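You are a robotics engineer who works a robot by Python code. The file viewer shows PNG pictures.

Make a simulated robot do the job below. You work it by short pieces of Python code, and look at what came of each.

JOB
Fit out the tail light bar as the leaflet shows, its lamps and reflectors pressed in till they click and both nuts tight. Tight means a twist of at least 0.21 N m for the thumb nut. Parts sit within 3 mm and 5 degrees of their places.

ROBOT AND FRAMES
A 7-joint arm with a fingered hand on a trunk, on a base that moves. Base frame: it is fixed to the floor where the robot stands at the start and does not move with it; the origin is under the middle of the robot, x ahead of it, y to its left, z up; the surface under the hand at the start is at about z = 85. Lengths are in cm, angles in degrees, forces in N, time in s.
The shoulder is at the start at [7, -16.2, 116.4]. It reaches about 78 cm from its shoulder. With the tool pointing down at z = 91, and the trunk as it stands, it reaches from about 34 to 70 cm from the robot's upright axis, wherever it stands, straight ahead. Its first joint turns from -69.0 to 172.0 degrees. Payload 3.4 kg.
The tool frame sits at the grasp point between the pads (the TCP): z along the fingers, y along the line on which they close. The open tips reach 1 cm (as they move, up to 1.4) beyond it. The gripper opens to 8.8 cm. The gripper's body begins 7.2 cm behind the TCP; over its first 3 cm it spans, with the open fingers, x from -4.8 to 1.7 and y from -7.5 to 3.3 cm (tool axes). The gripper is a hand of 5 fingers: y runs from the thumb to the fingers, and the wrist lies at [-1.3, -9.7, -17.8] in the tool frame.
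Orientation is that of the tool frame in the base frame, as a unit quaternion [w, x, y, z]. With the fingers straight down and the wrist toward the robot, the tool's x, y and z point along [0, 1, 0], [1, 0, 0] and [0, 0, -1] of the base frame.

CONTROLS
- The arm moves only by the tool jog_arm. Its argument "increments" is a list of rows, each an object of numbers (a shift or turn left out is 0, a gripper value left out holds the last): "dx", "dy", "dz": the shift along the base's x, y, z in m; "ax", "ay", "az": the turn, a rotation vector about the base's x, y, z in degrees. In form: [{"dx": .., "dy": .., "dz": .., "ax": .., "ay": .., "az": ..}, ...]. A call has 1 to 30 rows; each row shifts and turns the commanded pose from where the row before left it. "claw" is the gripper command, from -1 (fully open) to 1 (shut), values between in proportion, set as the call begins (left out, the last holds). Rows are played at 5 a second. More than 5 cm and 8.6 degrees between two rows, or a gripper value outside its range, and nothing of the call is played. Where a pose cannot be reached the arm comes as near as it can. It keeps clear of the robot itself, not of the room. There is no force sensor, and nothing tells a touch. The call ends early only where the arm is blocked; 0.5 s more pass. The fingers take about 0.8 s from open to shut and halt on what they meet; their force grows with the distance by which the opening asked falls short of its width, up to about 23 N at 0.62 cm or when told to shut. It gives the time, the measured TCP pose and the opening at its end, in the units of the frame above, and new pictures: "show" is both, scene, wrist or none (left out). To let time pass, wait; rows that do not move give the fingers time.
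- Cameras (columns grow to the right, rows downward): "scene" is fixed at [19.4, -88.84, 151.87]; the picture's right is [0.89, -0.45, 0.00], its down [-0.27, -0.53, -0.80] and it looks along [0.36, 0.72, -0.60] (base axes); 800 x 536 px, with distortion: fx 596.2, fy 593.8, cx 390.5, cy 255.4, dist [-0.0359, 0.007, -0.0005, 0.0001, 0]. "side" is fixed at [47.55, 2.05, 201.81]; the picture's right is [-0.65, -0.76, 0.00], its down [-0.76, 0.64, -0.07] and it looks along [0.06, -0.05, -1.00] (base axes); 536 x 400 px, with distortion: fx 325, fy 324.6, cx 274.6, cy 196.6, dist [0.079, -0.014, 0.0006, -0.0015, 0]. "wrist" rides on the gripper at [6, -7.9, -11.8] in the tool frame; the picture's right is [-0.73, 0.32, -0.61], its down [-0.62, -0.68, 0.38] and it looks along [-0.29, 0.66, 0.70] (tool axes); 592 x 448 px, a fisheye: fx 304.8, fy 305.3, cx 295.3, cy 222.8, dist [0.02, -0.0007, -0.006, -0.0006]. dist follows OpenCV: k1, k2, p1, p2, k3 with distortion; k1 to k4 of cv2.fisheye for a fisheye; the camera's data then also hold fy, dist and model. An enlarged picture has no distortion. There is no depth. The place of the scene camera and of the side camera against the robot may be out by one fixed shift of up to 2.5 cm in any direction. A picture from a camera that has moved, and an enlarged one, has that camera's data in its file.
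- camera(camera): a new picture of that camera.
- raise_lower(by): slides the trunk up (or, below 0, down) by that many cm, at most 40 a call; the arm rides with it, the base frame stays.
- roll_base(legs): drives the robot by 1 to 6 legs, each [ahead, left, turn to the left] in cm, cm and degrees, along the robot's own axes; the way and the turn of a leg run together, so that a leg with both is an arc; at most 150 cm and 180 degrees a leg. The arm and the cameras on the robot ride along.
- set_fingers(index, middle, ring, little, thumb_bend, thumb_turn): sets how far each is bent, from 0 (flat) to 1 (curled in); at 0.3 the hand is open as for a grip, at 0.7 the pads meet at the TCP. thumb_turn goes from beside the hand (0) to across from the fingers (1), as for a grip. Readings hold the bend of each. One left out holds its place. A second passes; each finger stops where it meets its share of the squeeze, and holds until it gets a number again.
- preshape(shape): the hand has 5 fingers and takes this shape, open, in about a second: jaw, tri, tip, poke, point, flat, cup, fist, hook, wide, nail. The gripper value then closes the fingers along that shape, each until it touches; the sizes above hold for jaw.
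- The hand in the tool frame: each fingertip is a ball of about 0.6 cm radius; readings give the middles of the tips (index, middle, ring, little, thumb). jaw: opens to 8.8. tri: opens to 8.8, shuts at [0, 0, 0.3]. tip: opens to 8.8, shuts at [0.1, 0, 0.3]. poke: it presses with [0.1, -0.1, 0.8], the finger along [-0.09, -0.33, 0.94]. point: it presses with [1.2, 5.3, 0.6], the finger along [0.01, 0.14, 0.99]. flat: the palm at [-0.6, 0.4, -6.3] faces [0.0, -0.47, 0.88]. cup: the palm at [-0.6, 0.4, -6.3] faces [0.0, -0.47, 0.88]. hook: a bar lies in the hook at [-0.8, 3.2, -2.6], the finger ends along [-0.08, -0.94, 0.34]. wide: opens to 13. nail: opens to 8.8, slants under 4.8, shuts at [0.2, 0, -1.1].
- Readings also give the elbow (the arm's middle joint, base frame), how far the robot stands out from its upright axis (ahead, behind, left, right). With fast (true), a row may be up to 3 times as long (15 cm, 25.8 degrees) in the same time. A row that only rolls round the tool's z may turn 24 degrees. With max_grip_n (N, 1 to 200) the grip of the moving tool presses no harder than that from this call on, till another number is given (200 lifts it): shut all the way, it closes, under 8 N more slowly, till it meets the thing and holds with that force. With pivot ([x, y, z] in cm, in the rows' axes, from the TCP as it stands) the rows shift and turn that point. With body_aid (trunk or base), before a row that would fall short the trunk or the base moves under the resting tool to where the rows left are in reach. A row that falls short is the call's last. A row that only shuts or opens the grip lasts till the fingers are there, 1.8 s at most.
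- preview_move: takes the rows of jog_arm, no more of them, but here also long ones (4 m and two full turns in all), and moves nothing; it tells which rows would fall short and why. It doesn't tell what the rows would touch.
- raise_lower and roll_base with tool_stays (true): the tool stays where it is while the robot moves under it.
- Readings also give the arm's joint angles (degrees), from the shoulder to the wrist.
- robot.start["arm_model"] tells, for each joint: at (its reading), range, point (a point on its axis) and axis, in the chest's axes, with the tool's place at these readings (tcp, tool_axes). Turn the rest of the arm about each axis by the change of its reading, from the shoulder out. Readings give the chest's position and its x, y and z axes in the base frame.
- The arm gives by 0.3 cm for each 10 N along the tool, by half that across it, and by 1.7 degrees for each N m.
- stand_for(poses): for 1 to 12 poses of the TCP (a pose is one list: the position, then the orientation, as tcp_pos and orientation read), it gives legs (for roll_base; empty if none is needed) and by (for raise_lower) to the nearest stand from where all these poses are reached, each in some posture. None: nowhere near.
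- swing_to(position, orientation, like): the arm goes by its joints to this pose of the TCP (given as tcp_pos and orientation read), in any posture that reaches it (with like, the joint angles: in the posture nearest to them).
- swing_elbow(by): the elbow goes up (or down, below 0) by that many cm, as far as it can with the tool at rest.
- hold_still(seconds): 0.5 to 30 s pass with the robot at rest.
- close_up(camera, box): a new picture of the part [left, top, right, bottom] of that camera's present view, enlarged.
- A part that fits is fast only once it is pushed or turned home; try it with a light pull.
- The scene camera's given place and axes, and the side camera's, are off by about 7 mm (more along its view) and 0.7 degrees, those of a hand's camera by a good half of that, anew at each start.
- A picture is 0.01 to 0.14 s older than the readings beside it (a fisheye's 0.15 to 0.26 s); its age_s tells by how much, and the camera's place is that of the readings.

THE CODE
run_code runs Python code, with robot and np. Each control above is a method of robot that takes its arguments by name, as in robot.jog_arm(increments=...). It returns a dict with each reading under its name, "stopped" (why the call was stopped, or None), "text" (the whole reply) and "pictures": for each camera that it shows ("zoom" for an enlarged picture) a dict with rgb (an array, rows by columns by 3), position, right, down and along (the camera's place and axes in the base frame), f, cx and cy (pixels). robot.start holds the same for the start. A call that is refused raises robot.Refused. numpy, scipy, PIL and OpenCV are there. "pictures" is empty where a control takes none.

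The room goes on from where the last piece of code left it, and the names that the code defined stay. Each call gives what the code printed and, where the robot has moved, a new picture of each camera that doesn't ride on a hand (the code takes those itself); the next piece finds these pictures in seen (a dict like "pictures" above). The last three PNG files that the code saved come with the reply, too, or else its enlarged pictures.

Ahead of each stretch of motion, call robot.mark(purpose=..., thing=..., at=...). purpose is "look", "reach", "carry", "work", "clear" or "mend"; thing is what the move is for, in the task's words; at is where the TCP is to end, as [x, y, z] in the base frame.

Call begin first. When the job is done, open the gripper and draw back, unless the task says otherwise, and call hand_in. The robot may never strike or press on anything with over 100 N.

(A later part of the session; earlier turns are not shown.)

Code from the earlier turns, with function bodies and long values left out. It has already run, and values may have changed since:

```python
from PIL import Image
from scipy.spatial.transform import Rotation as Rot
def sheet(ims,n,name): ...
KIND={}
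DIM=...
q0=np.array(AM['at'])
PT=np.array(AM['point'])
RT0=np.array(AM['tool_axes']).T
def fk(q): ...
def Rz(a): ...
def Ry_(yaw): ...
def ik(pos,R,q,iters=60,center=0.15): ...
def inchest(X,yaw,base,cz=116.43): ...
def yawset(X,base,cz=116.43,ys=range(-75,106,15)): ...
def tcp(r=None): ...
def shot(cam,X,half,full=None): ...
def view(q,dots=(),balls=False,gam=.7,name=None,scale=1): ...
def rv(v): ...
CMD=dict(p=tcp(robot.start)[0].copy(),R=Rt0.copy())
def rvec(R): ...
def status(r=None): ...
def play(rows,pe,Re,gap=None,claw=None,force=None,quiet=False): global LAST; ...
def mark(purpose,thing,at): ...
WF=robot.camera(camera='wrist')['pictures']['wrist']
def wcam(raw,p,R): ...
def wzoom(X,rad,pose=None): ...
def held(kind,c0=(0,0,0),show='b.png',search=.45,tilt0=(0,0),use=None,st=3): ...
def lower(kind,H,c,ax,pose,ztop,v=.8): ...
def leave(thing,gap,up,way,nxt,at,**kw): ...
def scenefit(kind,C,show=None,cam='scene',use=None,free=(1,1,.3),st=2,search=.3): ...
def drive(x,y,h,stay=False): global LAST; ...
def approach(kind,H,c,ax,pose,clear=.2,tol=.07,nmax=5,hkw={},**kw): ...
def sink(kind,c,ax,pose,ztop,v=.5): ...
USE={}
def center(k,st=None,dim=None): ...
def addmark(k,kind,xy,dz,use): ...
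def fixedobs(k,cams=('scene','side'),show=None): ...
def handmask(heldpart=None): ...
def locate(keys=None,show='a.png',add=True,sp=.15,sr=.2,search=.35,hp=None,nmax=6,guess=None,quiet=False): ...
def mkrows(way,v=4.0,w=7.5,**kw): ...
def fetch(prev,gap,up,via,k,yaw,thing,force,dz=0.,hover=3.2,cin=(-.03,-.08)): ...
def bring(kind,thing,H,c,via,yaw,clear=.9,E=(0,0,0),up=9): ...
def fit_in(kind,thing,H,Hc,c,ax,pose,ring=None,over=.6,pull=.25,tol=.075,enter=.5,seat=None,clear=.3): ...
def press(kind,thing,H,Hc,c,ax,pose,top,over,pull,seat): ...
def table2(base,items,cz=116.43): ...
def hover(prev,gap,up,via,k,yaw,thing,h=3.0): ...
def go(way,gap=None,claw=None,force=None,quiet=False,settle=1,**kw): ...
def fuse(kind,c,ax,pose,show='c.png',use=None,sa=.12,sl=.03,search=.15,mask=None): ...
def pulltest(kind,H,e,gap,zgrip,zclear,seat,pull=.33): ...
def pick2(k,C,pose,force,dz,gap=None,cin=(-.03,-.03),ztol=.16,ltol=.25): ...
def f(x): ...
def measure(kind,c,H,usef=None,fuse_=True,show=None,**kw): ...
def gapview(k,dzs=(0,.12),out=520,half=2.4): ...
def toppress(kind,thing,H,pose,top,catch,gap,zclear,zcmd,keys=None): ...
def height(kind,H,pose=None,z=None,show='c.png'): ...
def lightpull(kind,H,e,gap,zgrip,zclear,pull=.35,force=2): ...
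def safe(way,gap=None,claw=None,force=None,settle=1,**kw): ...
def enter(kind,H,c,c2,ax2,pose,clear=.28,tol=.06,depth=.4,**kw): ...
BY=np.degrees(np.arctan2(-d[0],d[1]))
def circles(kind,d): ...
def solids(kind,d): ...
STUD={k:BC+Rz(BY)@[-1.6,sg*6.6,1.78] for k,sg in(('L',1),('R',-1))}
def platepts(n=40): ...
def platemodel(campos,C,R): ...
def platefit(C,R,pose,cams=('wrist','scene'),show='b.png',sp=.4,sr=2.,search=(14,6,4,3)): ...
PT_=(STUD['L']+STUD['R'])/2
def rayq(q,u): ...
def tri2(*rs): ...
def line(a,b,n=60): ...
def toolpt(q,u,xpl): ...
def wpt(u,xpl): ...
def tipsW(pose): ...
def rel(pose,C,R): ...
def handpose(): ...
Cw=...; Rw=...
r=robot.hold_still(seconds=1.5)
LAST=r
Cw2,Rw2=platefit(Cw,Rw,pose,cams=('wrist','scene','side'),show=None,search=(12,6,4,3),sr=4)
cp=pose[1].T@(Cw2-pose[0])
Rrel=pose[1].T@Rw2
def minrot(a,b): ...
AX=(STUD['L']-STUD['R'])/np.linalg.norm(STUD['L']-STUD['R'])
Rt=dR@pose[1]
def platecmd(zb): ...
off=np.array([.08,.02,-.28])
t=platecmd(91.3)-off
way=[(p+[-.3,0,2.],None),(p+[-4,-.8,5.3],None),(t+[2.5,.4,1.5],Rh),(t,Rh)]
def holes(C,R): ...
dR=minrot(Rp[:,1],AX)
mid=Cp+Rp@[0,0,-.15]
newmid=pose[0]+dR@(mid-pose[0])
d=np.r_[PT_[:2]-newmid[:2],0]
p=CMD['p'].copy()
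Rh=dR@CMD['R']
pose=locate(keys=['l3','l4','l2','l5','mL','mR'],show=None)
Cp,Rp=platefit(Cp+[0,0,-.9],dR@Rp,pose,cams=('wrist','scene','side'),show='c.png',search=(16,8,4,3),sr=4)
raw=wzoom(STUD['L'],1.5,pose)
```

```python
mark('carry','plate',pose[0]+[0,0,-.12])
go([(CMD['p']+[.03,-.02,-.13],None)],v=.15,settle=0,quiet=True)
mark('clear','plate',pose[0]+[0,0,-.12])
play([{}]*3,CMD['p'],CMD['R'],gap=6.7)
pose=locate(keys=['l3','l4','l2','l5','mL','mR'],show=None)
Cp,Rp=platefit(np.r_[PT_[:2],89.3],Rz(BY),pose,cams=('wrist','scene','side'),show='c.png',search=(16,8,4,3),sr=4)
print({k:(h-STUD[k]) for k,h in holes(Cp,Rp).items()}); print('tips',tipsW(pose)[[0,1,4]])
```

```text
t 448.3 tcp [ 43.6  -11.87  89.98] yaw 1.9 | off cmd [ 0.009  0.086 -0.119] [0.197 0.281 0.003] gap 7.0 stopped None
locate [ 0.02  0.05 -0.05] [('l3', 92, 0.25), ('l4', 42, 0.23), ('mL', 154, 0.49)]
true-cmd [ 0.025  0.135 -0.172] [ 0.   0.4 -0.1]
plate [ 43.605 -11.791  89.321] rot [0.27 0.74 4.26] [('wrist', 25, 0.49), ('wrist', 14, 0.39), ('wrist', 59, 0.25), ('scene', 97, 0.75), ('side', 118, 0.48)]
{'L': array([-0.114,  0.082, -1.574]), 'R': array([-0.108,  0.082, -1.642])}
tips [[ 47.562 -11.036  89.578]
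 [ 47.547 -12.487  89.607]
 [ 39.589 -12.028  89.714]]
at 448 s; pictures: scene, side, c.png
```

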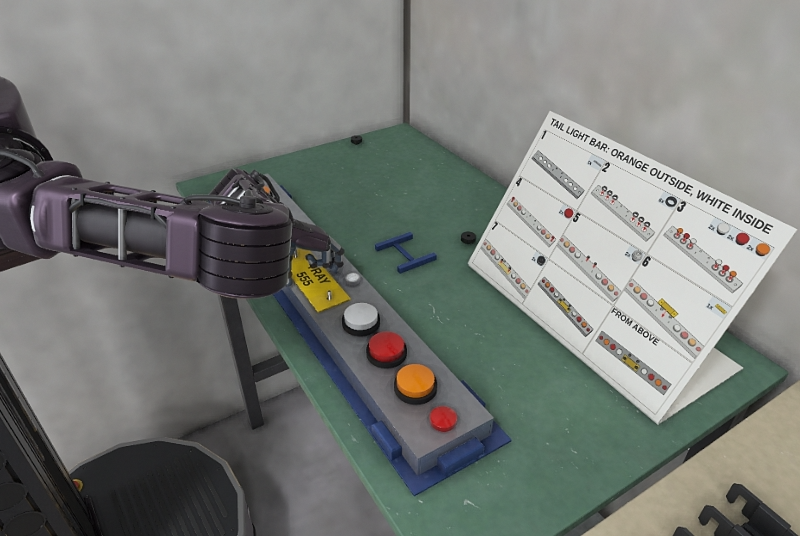

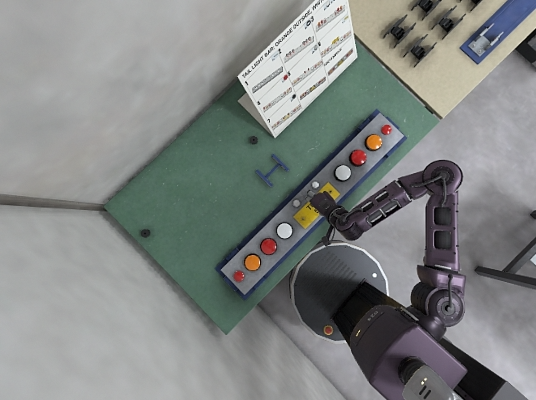

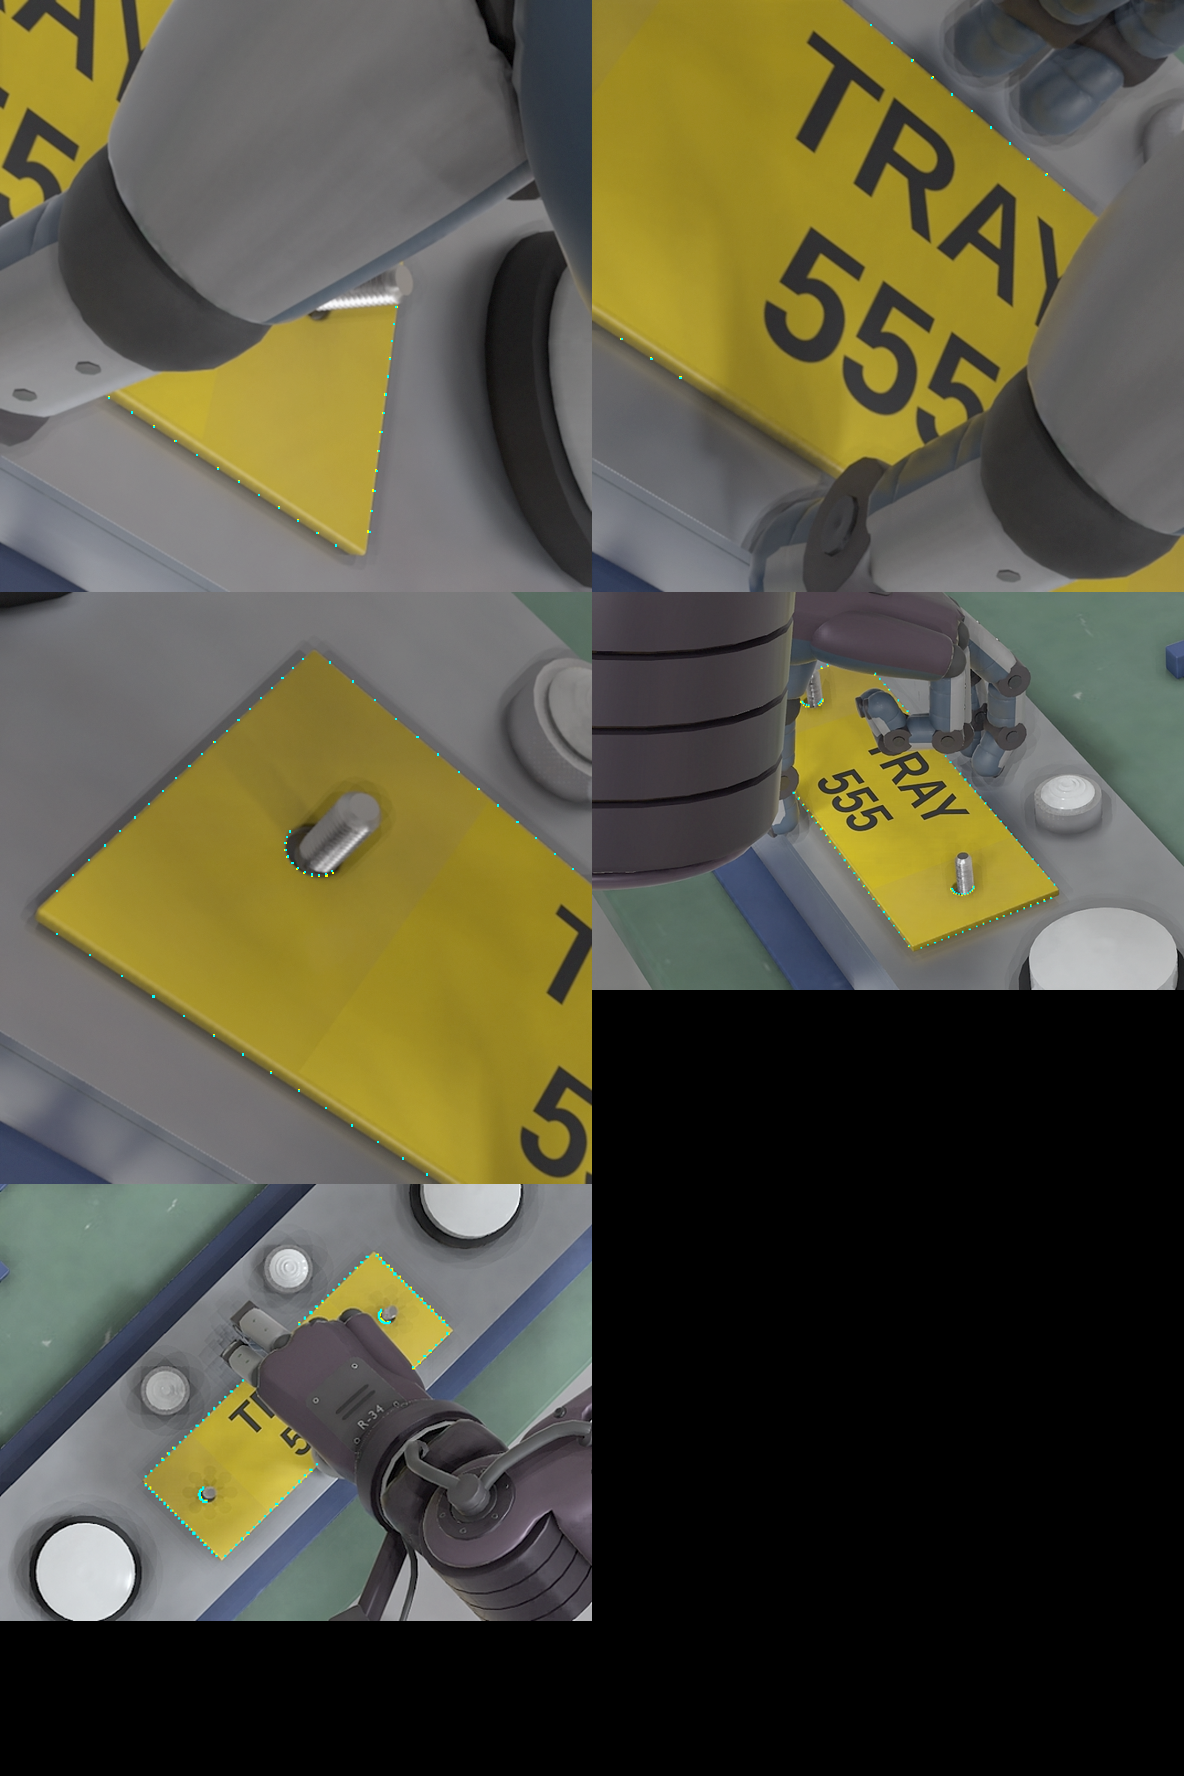

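```python
print(robot.start['arm_model'])
z=robot.close_up(camera='scene',box=[470,225,650,345])['pictures']['zoom']; Image.fromarray(z['rgb']).resize((1200,804)).save('a.png')
view(shot('scene',center('nutR'),2),name='b.png')
```

```text
{'at': [133.17, 12.74, -99.58, 100.79, 94.38, -80.79, 87.33], 'range': [[-66.0, 170.0], [-23.0, 147.0], [-147.0, 147.0], [2.0, 144.0], [-164.0, 164.0], [-81.0, 81.0], [-172.0, 172.0]], 'point': [[6.92, -9.42, 0.01], [6.92, -16.07, 0.02], [13.51, -18.11, 6.21], [29.66, -20.12, 20.73], [32.92, -11.99, 21.79], [35.3, 5.51, 20.04], [38.62, 5.52, 15.65]], 'axis': [[0.0, -1.0, 0.0008], [0.6846, -0.0006, -0.7289], [0.7109, -0.2199, 0.668], [-0.6484, 0.1629, 0.7437], [0.1344, 0.986, -0.0988], [0.7967, -0.0483, 0.6025], [0.6032, 0.0002, -0.7976]], 'slides': [False, False, False, False, False, False, False], 'tcp': [45.02, 6.78, 2.27], 'tool_axes': [[0.0013, 1.0, 0.0012], [1.0, -0.0013, 0.0017], [0.0017, 0.0012, -1.0]]}
at 448 s; pictures: a.png, b.png
```

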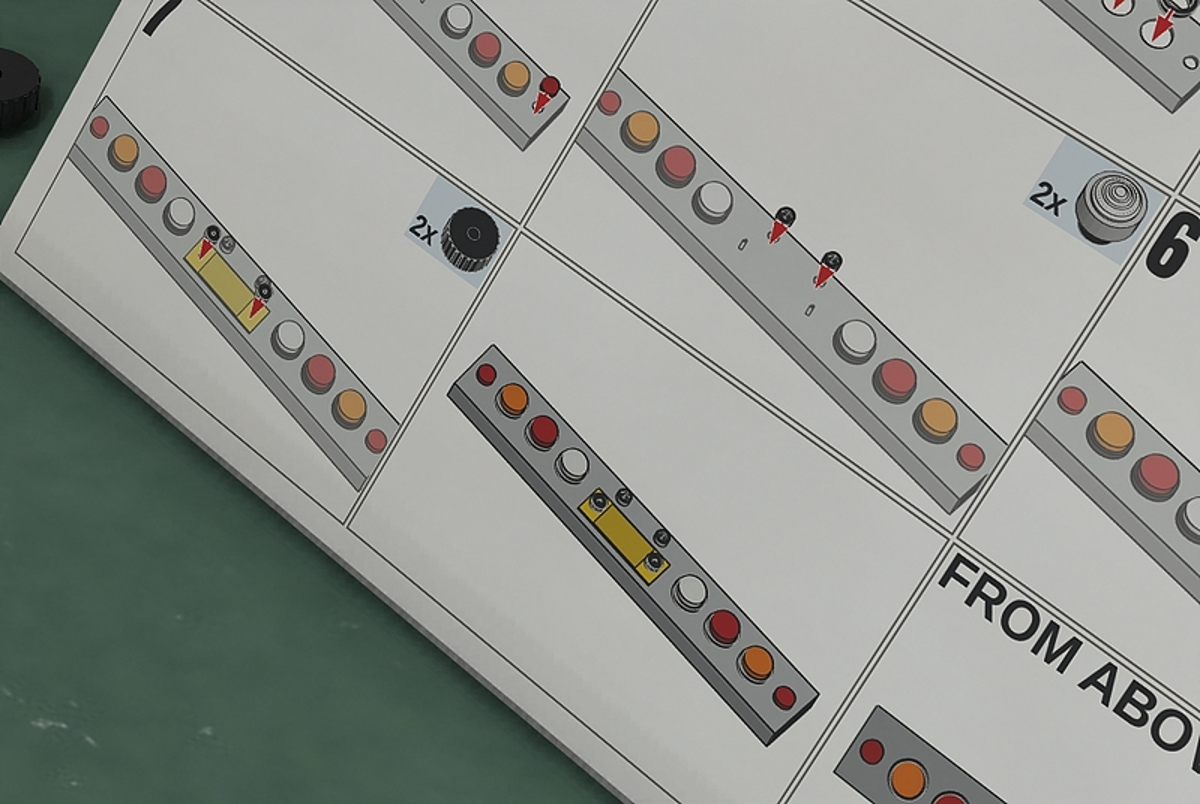

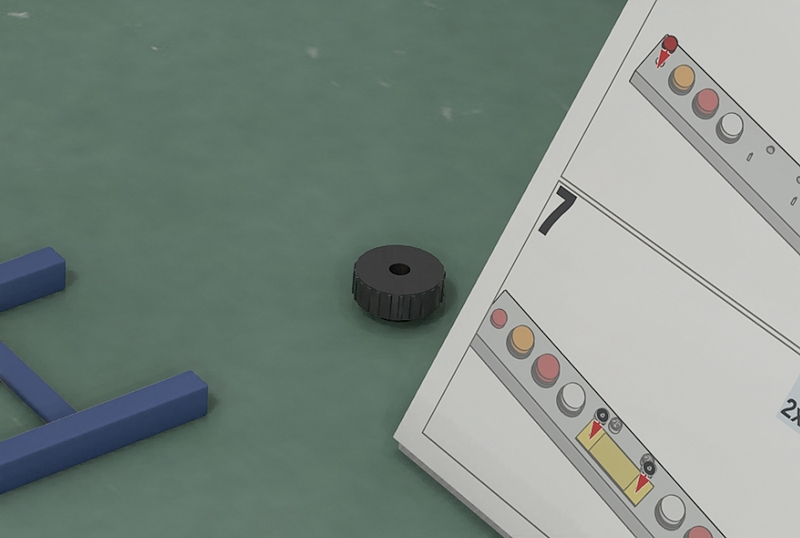

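```python
am=robot.start['arm_model']; AXS=AX.copy()
AX=np.array(am['axis'],float); AX/=np.linalg.norm(AX,axis=1)[:,None]; T0=np.array(am['tcp'],float)
print(PT[:2],q0,RT0)
qn=np.array(LAST['joint angles']); pf,Rf,_,_=fk(qn); ca=np.array(LAST['chest axes']); print('fk check',ca.T@pf+LAST['chest position'],LAST['tcp_pos'],LAST["joints allow a turn about the tool's z of"],qn)
SL=STUD['L']+[0,0,.6]; SR=STUD['R']+[0,0,.6]
for b,cz in [((-1.5,.13,7.8),116.4),((3,0,10),116.4),((0,-2,22),116.4),((0,-2,22),124),((3,0,10),124),((3,0,25),124)]:
    table2(b,[('nutR',center('nutR')-[0,0,.2]),('sL',SL),('sR',SR)],cz)
```

```text
[[  6.92  -9.42   0.01]
 [  6.92 -16.07   0.02]] [133.17  12.74 -99.58 100.79  94.38 -80.79  87.33] [[ 0.001  1.     0.002]
 [ 1.    -0.001  0.001]
 [ 0.001  0.002 -1.   ]]
fk check [ 43.453 -11.67   90.073] [43.6, -11.87, 89.98] [90.0, -60.0] [  92.1   58.2 -113.4  134.2   37.1  -76.    93.1]
base (-1.5, 0.13, 7.8) 116.4 shoulder [  7.62  -14.871]
        -75-60-45-30-15  0 15 30 45 60 75 90105120135150165
nutR      .  .  .  .  .  .  .  .  .  .  .  .  .  .  .  .  .
sL        3  4  2  1  1  4 10 12 16 21 27 30 21 12  4  0  0
sR        0  0  0  0  3 11 13 18 23 29 31 21 11  2  0  0  .
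base (3, 0, 10) 116.4 shoulder [ 12.689 -14.64 ]
        -75-60-45-30-15  0 15 30 45 60 75 90105120135150165
nutR      .  .  . 22 29 36 38 26  .  .  .  .  .  .  .  .  .
sL        .  .  1  0  0  0  0  1  5  9 15 21 26 17  9  3  1
sR        .  .  .  .  .  0  3  7 12 18 24 25 16  7  0  0  0
base (0, -2, 22) 116.4 shoulder [ 12.521 -14.305]
        -75-60-45-30-15  0 15 30 45 60 75 90105120135150165
nutR      .  .  . 23 30 38 37 23  .  .  .  .  .  .  .  .  .
sL        .  .  0  0  0  0  0  1  5 10 15 21 27 19 10  2  0
sR        .  .  .  .  .  0  3  8 13 19 25 26 17  8  0  0  .
base (0, -2, 22) 124 shoulder [ 12.521 -14.305]
        -75-60-45-30-15  0 15 30 45 60 75 90105120135150165
nutR      .  .  .  .  9 16  .  .  .  .  .  .  .  .  .  .  .
sL        .  .  0  0  0  0  7  9 12 17 22 28 33 27 17  8  2
sR        .  .  .  .  4  8 10 14 19 25 31 37 28 18  9  1  0
base (3, 0, 10) 124 shoulder [ 12.689 -14.64 ]
        -75-60-45-30-15  0 15 30 45 60 75 90105120135150165
nutR      .  .  .  . 14 20  .  .  .  .  .  .  .  .  .  .  .
sL        .  .  .  0  0  0  6  9 12 16 21 27 33 24 15  7  3
sR        .  .  .  0  2  7 10 14 19 24 30 36 25 15  6  1  0
base (3, 0, 25) 124 shoulder [ 16.148 -11.633]
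        -75-60-45-30-15  0 15 30 45 60 75 90105120135150165
nutR      .  . 21 28 37 45 45 36  .  .  .  .  .  .  .  .  .
sL        .  .  .  .  .  .  0  2  5  9 15 20 25 30 21 12  5
sR        .  .  .  .  1  3  6 10 15 21 26 31 30 20 11  4  0
at 448 s; pictures: none, as the robot has not moved
```

```python
import time
def yawrange(X,b,cz,mm=3,y0=None,step=7.5):
    y0=y0 if y0 is not None else b[2]+60
    q,e,m,P=ik(*inchest(X,y0,b,cz),q0,40)
    if e>.1 or m<mm: return None
    out=[]
    for s in(-1,1):
        qq=q.copy(); y=y0
        for i in range(40):
            q2,e,m,P=ik(*inchest(X,y+s*step,b,cz),qq,14)
            if e>.15 or m<mm: break
            qq=q2; y+=s*step
        out.append(y)
    return out
t0=time.time()
# stud ahead of the shoulder by d at bearing a (relative to the heading), trunk height cz
for cz in (108,116.4,124,132,140):
    print('cz',cz)
    for a in (-20,0,20,40):
        s=''
        for d in (25,30,35,40,45,50,55):
            X=np.array([7+d*np.cos(np.radians(a)),-16.1+d*np.sin(np.radians(a)),91.]); r=yawrange(X,(0,0,0),cz,y0=a+45)
            s+='  %4d..%3d'%tuple(r) if r else '       -   '
        print('  a',a,s)
    if time.time()-t0>50: break
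```

```text
cz 108
  a -20        -       25.. 92   -12.. 85   -12.. 77   -20.. 70   -27.. 62   -42.. 55
  a 0        -       45..112     7..112    -7..105   -15.. 90   -37.. 82   -37.. 75
  a 20        -       65..140   -92..132   -77..125   -55..117   -40..102   -32.. 95
  a 40        -       85..167   -57..160   -50..145   -35..137   -27..122   -12..115
cz 116.4
  a -20        -       17..107   -20..100   -27.. 92   -35.. 85   -42.. 70   -50.. 62
  a 0        -       37..127     0..120     0..112   -15..105   -22.. 90   -37.. 75
  a 20        -       57..162    20..147    12..132   -55..125   -32..110   -32.. 95
  a 40        -       77..190    25..167   -35..152   -27..145   -20..130    -5..115
cz 124
  a -20     25..130   -20..122   -27..115   -35..100   -42.. 85   -50.. 77   -57.. 55
  a 0     45..165     7..150     0..135    -7..120   -15..105   -22.. 90   -37.. 75
  a 20     65..297    27..177    20..155    12..140     5..125    -2..110   -17.. 95
  a 40     85..287    47..197    40..175    40..160    25..145    17..130    10..115
cz 132
  a -20    -20..160   -27..137   -35..122   -42..107   -50.. 25    17.. 70   -95.. 40
  a 0      0..255    -7..165    -7..142   -15..120   -22.. 45    45.. 90   -52.. 60
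  a 20     20..275    12..185    12..162     5..140    -2.. 65   -10..110   -25.. 80
  a 40     32..242    32..205    32..182    32..160    25.. 85    10..130    -5..100
cz 140
  a -20    -35..250   -35..265   -42..145   -50..107   -65.. 70   -95.. 40       -   
  a 0    -15.. 82   -22..277   -22..157   -30..127   -37.. 90   -75.. 60       -   
  a 20    -10.. 95   -10.. 87   -10.. 80   -10.. 72   -17.. 65    50.. 80       -   
  a 40    -50..107   -42..100   -35.. 92    -5.. 85       -       77..100       -
at 448 s; pictures: none, as the robot has not moved
```

```python
t0=time.time()
NR=center('nutR')-[0,0,.2]
for cz in (132,136,140):
    for b in [(8,0,0),(10,0,0),(8,2,10),(10,4,0),(10,-3,10),(8,4,-10)]:
        rl=yawrange(SL,b,cz,6,y0=b[2]+60); rr=yawrange(SR,b,cz,6,y0=b[2]+45)
        print(cz,b,'L',rl,'R',rr,'nutR',yawset(NR,b,cz,range(-45,46,15)))
    if time.time()-t0>50: break
print(robot.stand_for(poses=[list(SR)+list(Rot.from_matrix(Ry_(y)).as_quat()[[3,0,1,2]]) for y in range(-20,240,30)])['text'])
```

```text
132 (8, 0, 0) L [22.5, 165.0] R [-7.5, 142.5] nutR   .  .  .  .  .  .  .
132 (10, 0, 0) L [22.5, 172.5] R [-7.5, 150.0] nutR   .  . 23 27 19  .  .
132 (8, 2, 10) L [17.5, 175.0] R [-12.5, 145.0] nutR   . 25 34 35 29  .  .
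132 (10, 4, 0) L [15.0, 172.5] R [-15.0, 142.5] nutR   . 10 28 29 19  .  .
132 (10, -3, 10) L [25.0, 190.0] R [2.5, 160.0] nutR   9 29 36 45 42  3  9
132 (8, 4, -10) L [12.5, 155.0] R [-10.0, 125.0] nutR   .  .  .  .  .  .  .
136 (8, 0, 0) L [15.0, 90.0] R [-15.0, 60.0] nutR   .  .  .  .  .  .  .
136 (10, 0, 0) L [15.0, 90.0] R [-7.5, 67.5] nutR   .  .  .  .  .  .  .
136 (8, 2, 10) L [10.0, 85.0] R [-20.0, 62.5] nutR   .  .  .  .  .  .  .
136 (10, 4, 0) L [7.5, 82.5] R [-15.0, 60.0] nutR   .  .  .  .  .  .  .
136 (10, -3, 10) L [17.5, 100.0] R [-5.0, 77.5] nutR   .  . 22 27 22  .  .
136 (8, 4, -10) L [5.0, 155.0] R [-17.5, 50.0] nutR   .  .  .  .  .  .  .
140 (8, 0, 0) L [0.0, 82.5] R [-22.5, 180.0] nutR   .  .  .  .  .  .  .
140 (10, 0, 0) L [0.0, 90.0] R [-15.0, 75.0] nutR   .  .  .  .  .  .  .
140 (8, 2, 10) L [2.5, 92.5] R [-20.0, 205.0] nutR   .  .  .  .  .  .  .
140 (10, 4, 0) L [0.0, 82.5] R [-22.5, 187.5] nutR   .  .  .  .  .  .  .
140 (10, -3, 10) L [10.0, 100.0] R [-12.5, 220.0] nutR   .  .  .  .  .  .  .
140 (8, 4, -10) L [-2.5, 72.5] R [-25.0, 57.5] nutR   .  .  .  .  .  .  .
legs: []
by: 0.0
at 448 s; pictures: scene, side
```

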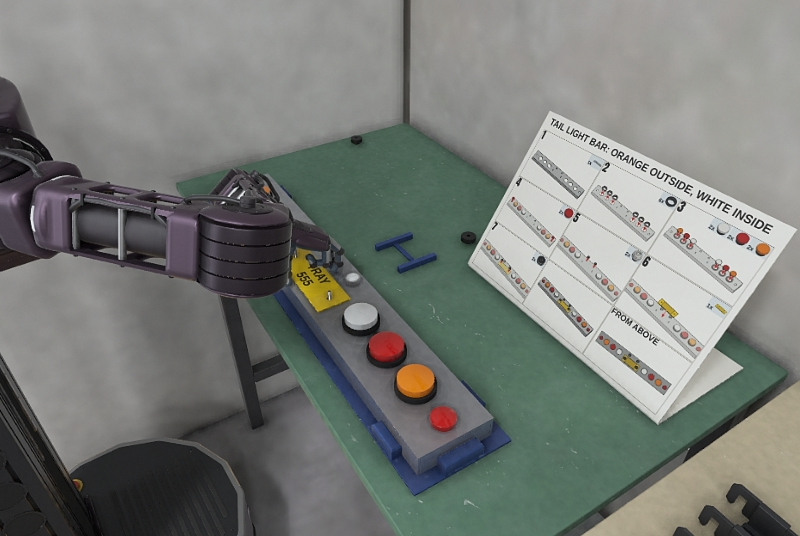

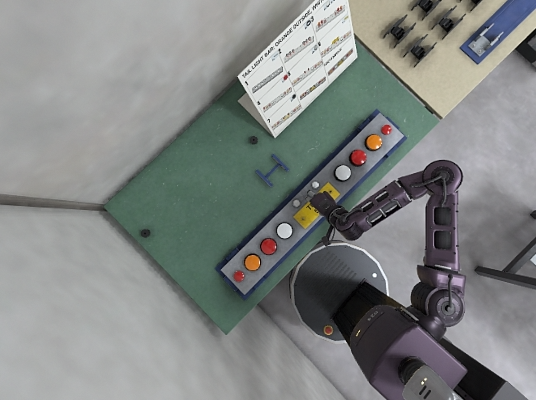

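```python
p0_,R0_=tcp(); mark('clear','plate',p0_+[0,0,13.6])
LAST=robot.raise_lower(by=13.6); CMD['p']=CMD['p']+[0,0,13.6]; status(); print(LAST['chest position'])
C=center('nutR'); mark('reach','thumb nut',C+[0,0,-.2])
drive(9,2,10)
off=np.array([.1,.03,-.25])
way=[(C+[-3,0,7],10),(C+[0,0,3.0]-off,10)]
safe(way,gap=4.2,settle=3)
pose=locate(keys=['nutR'],show='a.png',add=False)
print(C,LAST['joint angles'],LAST['chest position'])
```

```text
t 450.5 tcp [ 43.58 -11.77 103.39] yaw 1.9 | off cmd [-0.011  0.186 -0.309] [0.114 0.361 0.001] gap 7.0 stopped None
[-1.57, 0.07, 129.88]
base [ 9.15  2.02 10.  ] 9.99735865418825 None
t 452.4 tcp [ 54.47  -8.32 103.57] yaw 4.0 | off cmd [0. 0. 0.] [ 0.11   0.258 -0.   ] gap 7.0 stopped None
t 455.0 tcp [ 75.69 -10.37  89.4 ] yaw 10.1 | off cmd [ 0.126  0.096 -0.362] [0.119 0.498 0.139] gap 4.18 stopped None
locate [-0.03 -0.09  0.04] [('nutR', 129, 1.08)]
true-cmd [ 0.094  0.002 -0.326] [0.1 0.5 0.1]
[ 75.664 -10.436  86.512] [77.3, 33.4, -119.5, 57.7, 64.8, -23.4, 53.3] [9.13, 1.97, 130.03]
at 455 s; pictures: scene, side, a.png
```

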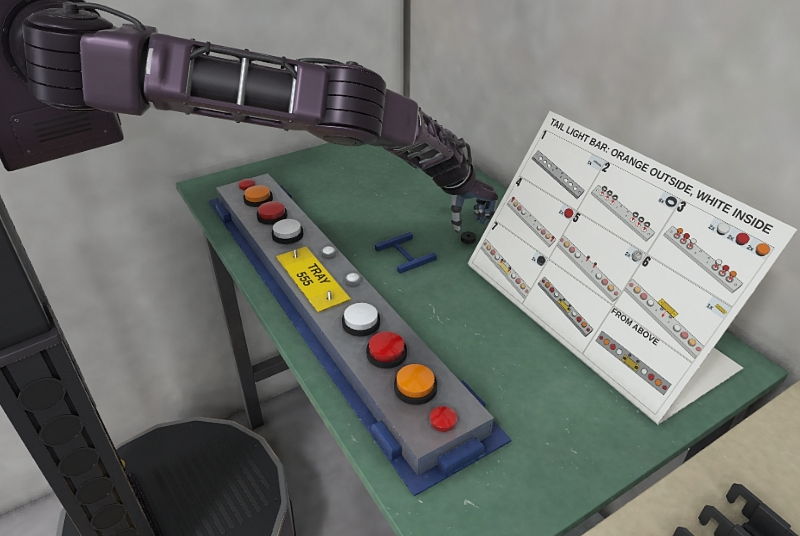

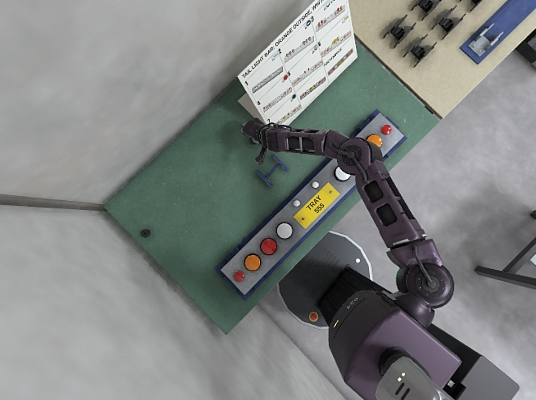

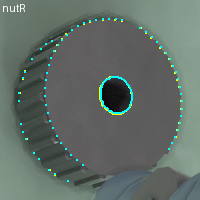

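```python
ims=[]
for k in ['f0','l1','l2','l3','mL','mR','l4','l5','l6','f7']:
    x=scenefit(KIND[k],center(k),free=(.02,.02,.5),st=1)
    print('   ',k,'height over bar %.2f'%(x[2]-89.0))
    ims.append(view(shot('scene',center(k),3)).resize((480,322)))
sheet(ims,3,'a.png')
```

```text
scene refl [42.679 23.618 89.808  0.163 -0.38 ] d [-0.014  0.003  0.01 ] med 0.5
    f0 height over bar 0.81
scene lamp [43.145 17.143 90.914  0.115 -0.103] d [-0.028  0.006 -0.004] med 0.25
    l1 height over bar 1.91
scene lamp [43.698  9.671 90.909  0.041  0.059] d [-0.028  0.007 -0.009] med 0.26
    l2 height over bar 1.91
scene lamp [44.254  2.203 90.91   0.035 -0.031] d [-0.029  0.008 -0.008] med 0.25
    l3 height over bar 1.91
scene small [48.635 -6.988 89.892 -0.047  0.029] d [-0.032  0.011 -0.006] med 0.5
    mL height over bar 0.89
scene small [ 49.306 -15.957  89.903   0.19    0.15 ] d [-0.028  0.011  0.005] med 0.5
    mR height over bar 0.90
scene lamp [ 46.314 -25.696  90.892   0.016  -0.001] d [-0.03   0.012 -0.026] med 0.25
    l4 height over bar 1.89
scene lamp [ 46.87  -33.169  90.879  -0.01    0.091] d [-0.025  0.011 -0.039] med 0.26
    l5 height over bar 1.88
scene lamp [ 47.429 -40.634  90.871   0.138   0.085] d [-0.019  0.011 -0.047] med 0.25
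    l6 height over bar 1.87
scene refl [ 47.914 -47.116  89.752   0.06   -0.076] d [-0.015  0.011 -0.046] med 0.25
    f7 height over bar 0.75
at 455 s; pictures: a.png
```

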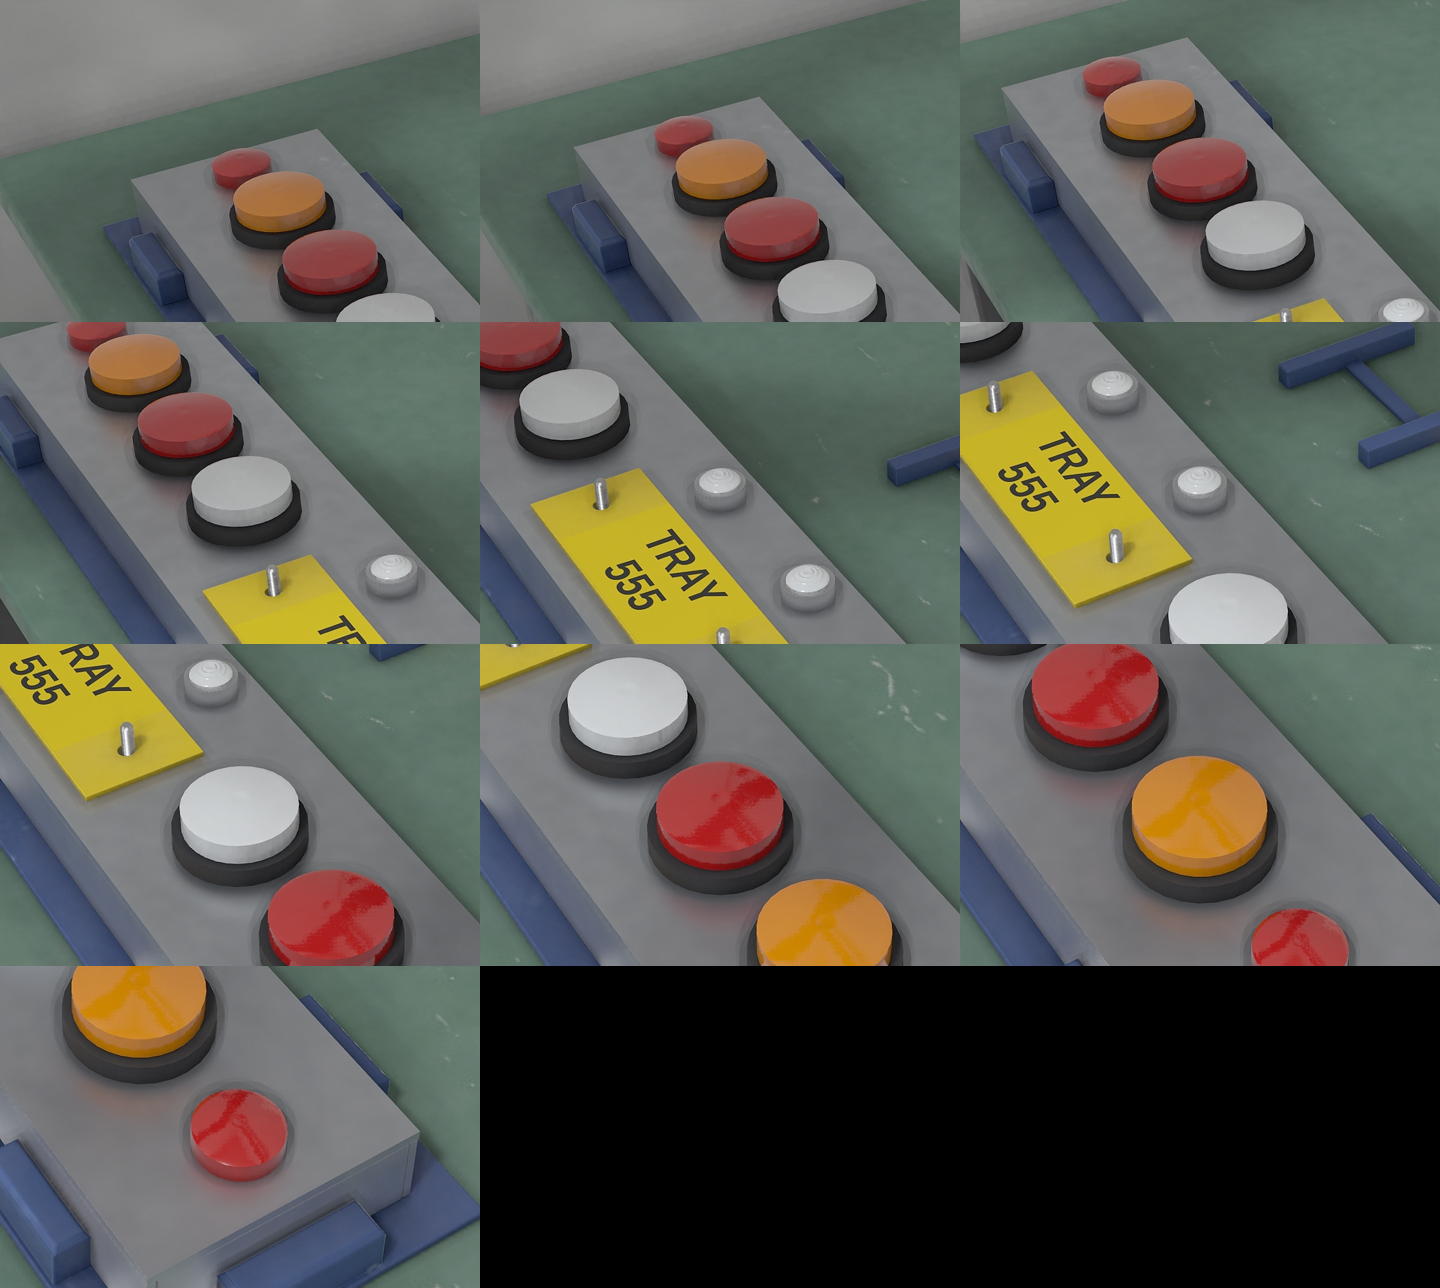

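```python
c,ax=pick2('nutR',C,pose,6,-.22)
c,ax=held('nut',c,show='b.png',search=.2); print(c,ax)
view(shot('scene',C,3),name='a.png',balls=True)
```

```text
locate [-0.01  0.05 -0.03] [('nutR', 119, 1.14)]
true-cmd [ 0.161  0.135 -0.106] [0.1 0.5 0.1]
left to go [-0.068 -0.133 -0.22 ]
t 458.5 tcp [ 75.69 -10.43  86.43] yaw 10.1 | off cmd [ 0.143  0.066 -0.034] [0.119 0.498 0.139] gap 2.08 stopped None
[[0.68, 1.48, 0.41], [-0.78, 1.66, 0.29], [-2.12, -0.58, -4.81], [-2.95, -0.75, -5.29], [-0.02, -1.77, 0.29]]
held [-0.035 -0.074 -0.072 -0.675 -0.766] n 138 med 0.77
held [-0.012 -0.143 -0.167 -0.549 -0.168] n 145 med 0.94
[-0.012 -0.143 -0.167] [ 0.003 -0.01  -1.   ]
at 458 s; pictures: scene, side, b.png, a.png
```

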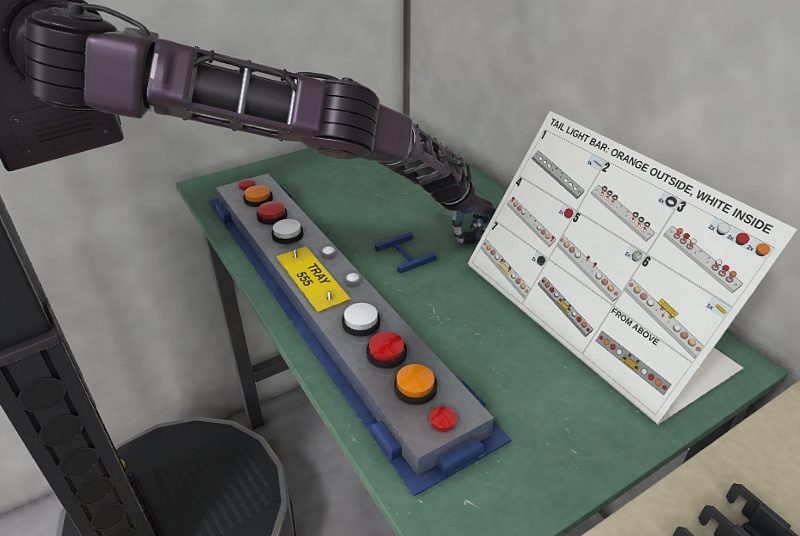

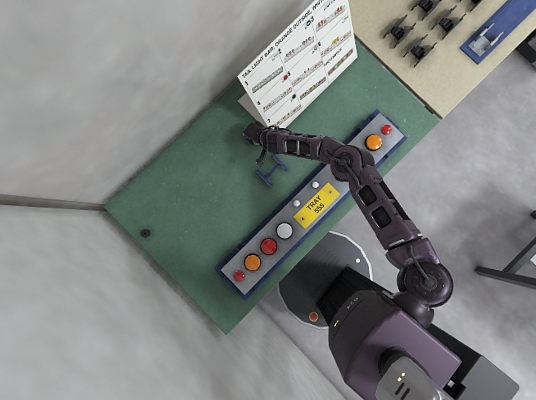

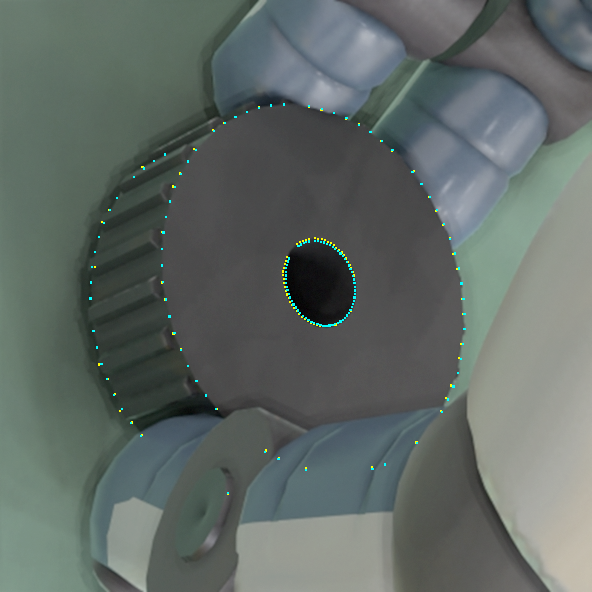

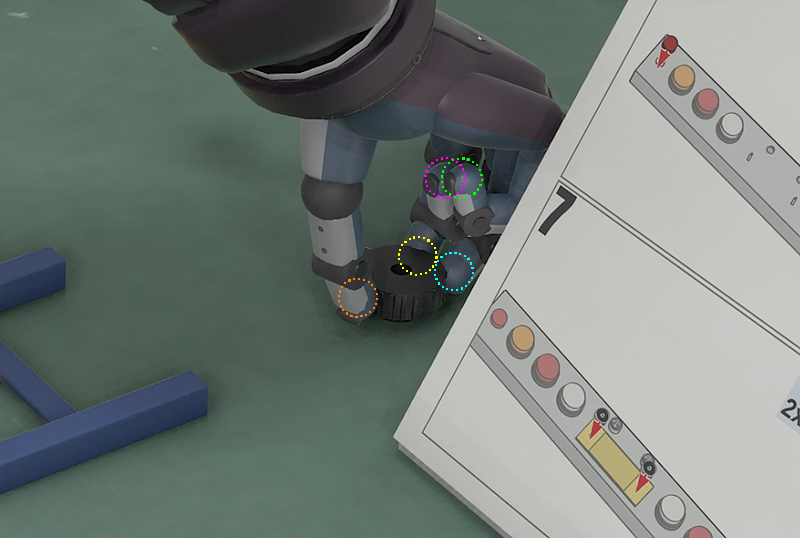

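```python
print(USE)
xs=scenefit('nut',C,show='a.png',free=(1,1,.02),st=.3,search=.2)
xd=scenefit('nut',C,cam='side',show=None,free=(1,1,.02),st=.3,search=.2) if False else None
```

```text
{'r4': (0, 1, 3, 4), 'r5': (0, 1, 3, 4), 'r6': (0, 1, 3, 4), 'r3': (0, 1, 3, 4), 'r1': (0, 1, 3, 4), 'r2': (0, 1, 3, 4), 'l3': (0, 1), 'l2': (0, 1), 'l4': (0, 1), 'l5': (0, 1), 'l6': (0, 1), 'l1': (0, 1), 'f0': (0, 1), 'f7': (0, 1), 'mR': (0, 1, 3), 'mL': (0, 1, 3)}
scene nut [ 75.704 -10.477  86.513   0.011   0.026] d [ 0.039 -0.041  0.   ] med 0.5
at 458 s; pictures: a.png
```

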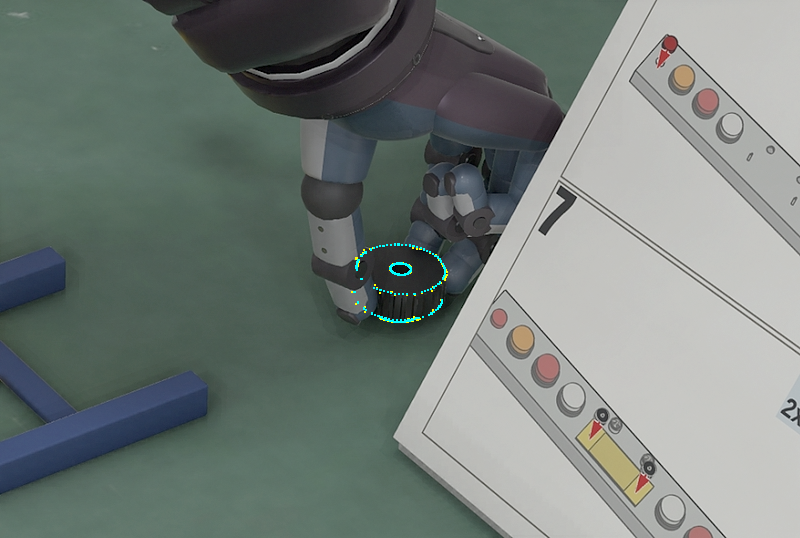

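```python
c=np.array([-.02,-.1,-.13]); H=STUD['R'].copy(); YS=130
def tcpfor(H,c,yaw,clear): return H+[0,0,DIM['nut']['H']+clear]-Ry_(yaw)@c
t=tcpfor(H,c,YS,.8)-np.array([.08,.03,-.2]); p=CMD['p'].copy()
mark('carry','thumb nut',tcpfor(H,c,YS,-.2))
way=[(p+[-.3,0,3],None),(p+[-7,0,10],22),(t+[5,1,4.5],105),(t+[0,0,1.5],YS),(t,YS)]
rows,pe,Re=mkrows(way); print(len(rows)); print(robot.preview_move(increments=rows[:30])['text'])
```

```text
21
every row is in reach
fingertips at the last pose, as now bent (base frame): [[42.6, -17.6, 92.8], [43.7, -16.6, 92.8], [46.1, -17.4, 97.9], [46.9, -16.9, 98.4], [45.3, -19.7, 92.9]]
at 458 s; pictures: scene, side
```

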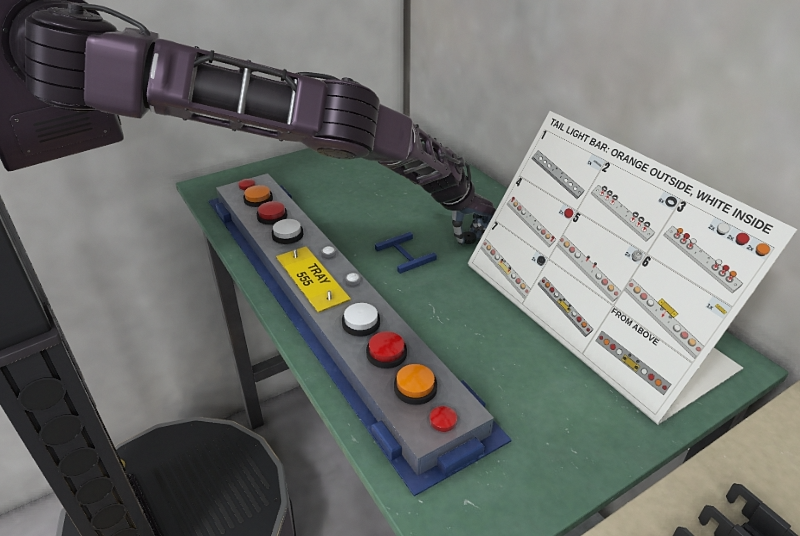

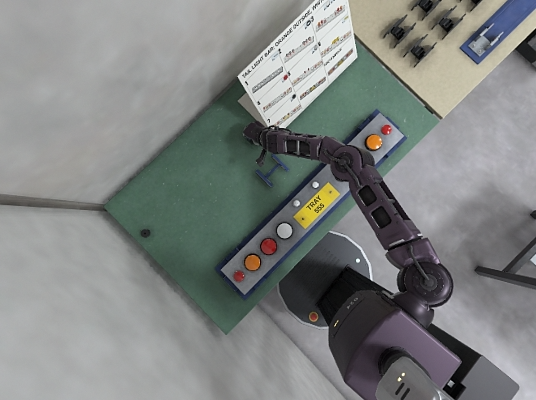

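```python
go(way,settle=3)
print(LAST['joint angles'],LAST["joints allow a turn about the tool's z of"])
c,c2,ax2,pose,top,bot=measure('nut',c,H,show='b.png',keys=['l4','mR','l3','mL','l5','l2'])
Image.fromarray(WF['rgb']).save('a.png')
```

```text
t 463.4 tcp [ 44.06 -18.21  93.06] yaw 130.0 | off cmd [ 0.018  0.21  -0.071] [-0.401  0.098 -0.014] gap 1.96 stopped None
[78.4, 72.0, -115.3, 105.0, 118.8, -59.1, -105.7] [60.0, -130.0]
locate [ 0.01 -0.08 -0.1 ] [('l4', 77, 0.25), ('mR', 106, 0.26)]
true-cmd [ 0.028  0.132 -0.174] [-0.4  0.1  0. ]
held [-0.061 -0.008 -0.127  0.641 -2.48 ] n 141 med 1.22
fuse moved [-0.025  0.046 -0.024] n 159 med 0.26
  >> bottom-hole [-0.043  0.268  0.8  ] [-0.042 -0.016  0.999] | hand cam only [-0.023  0.218  0.824]
at 463 s; pictures: scene, side, b.png, c.png, a.png
```

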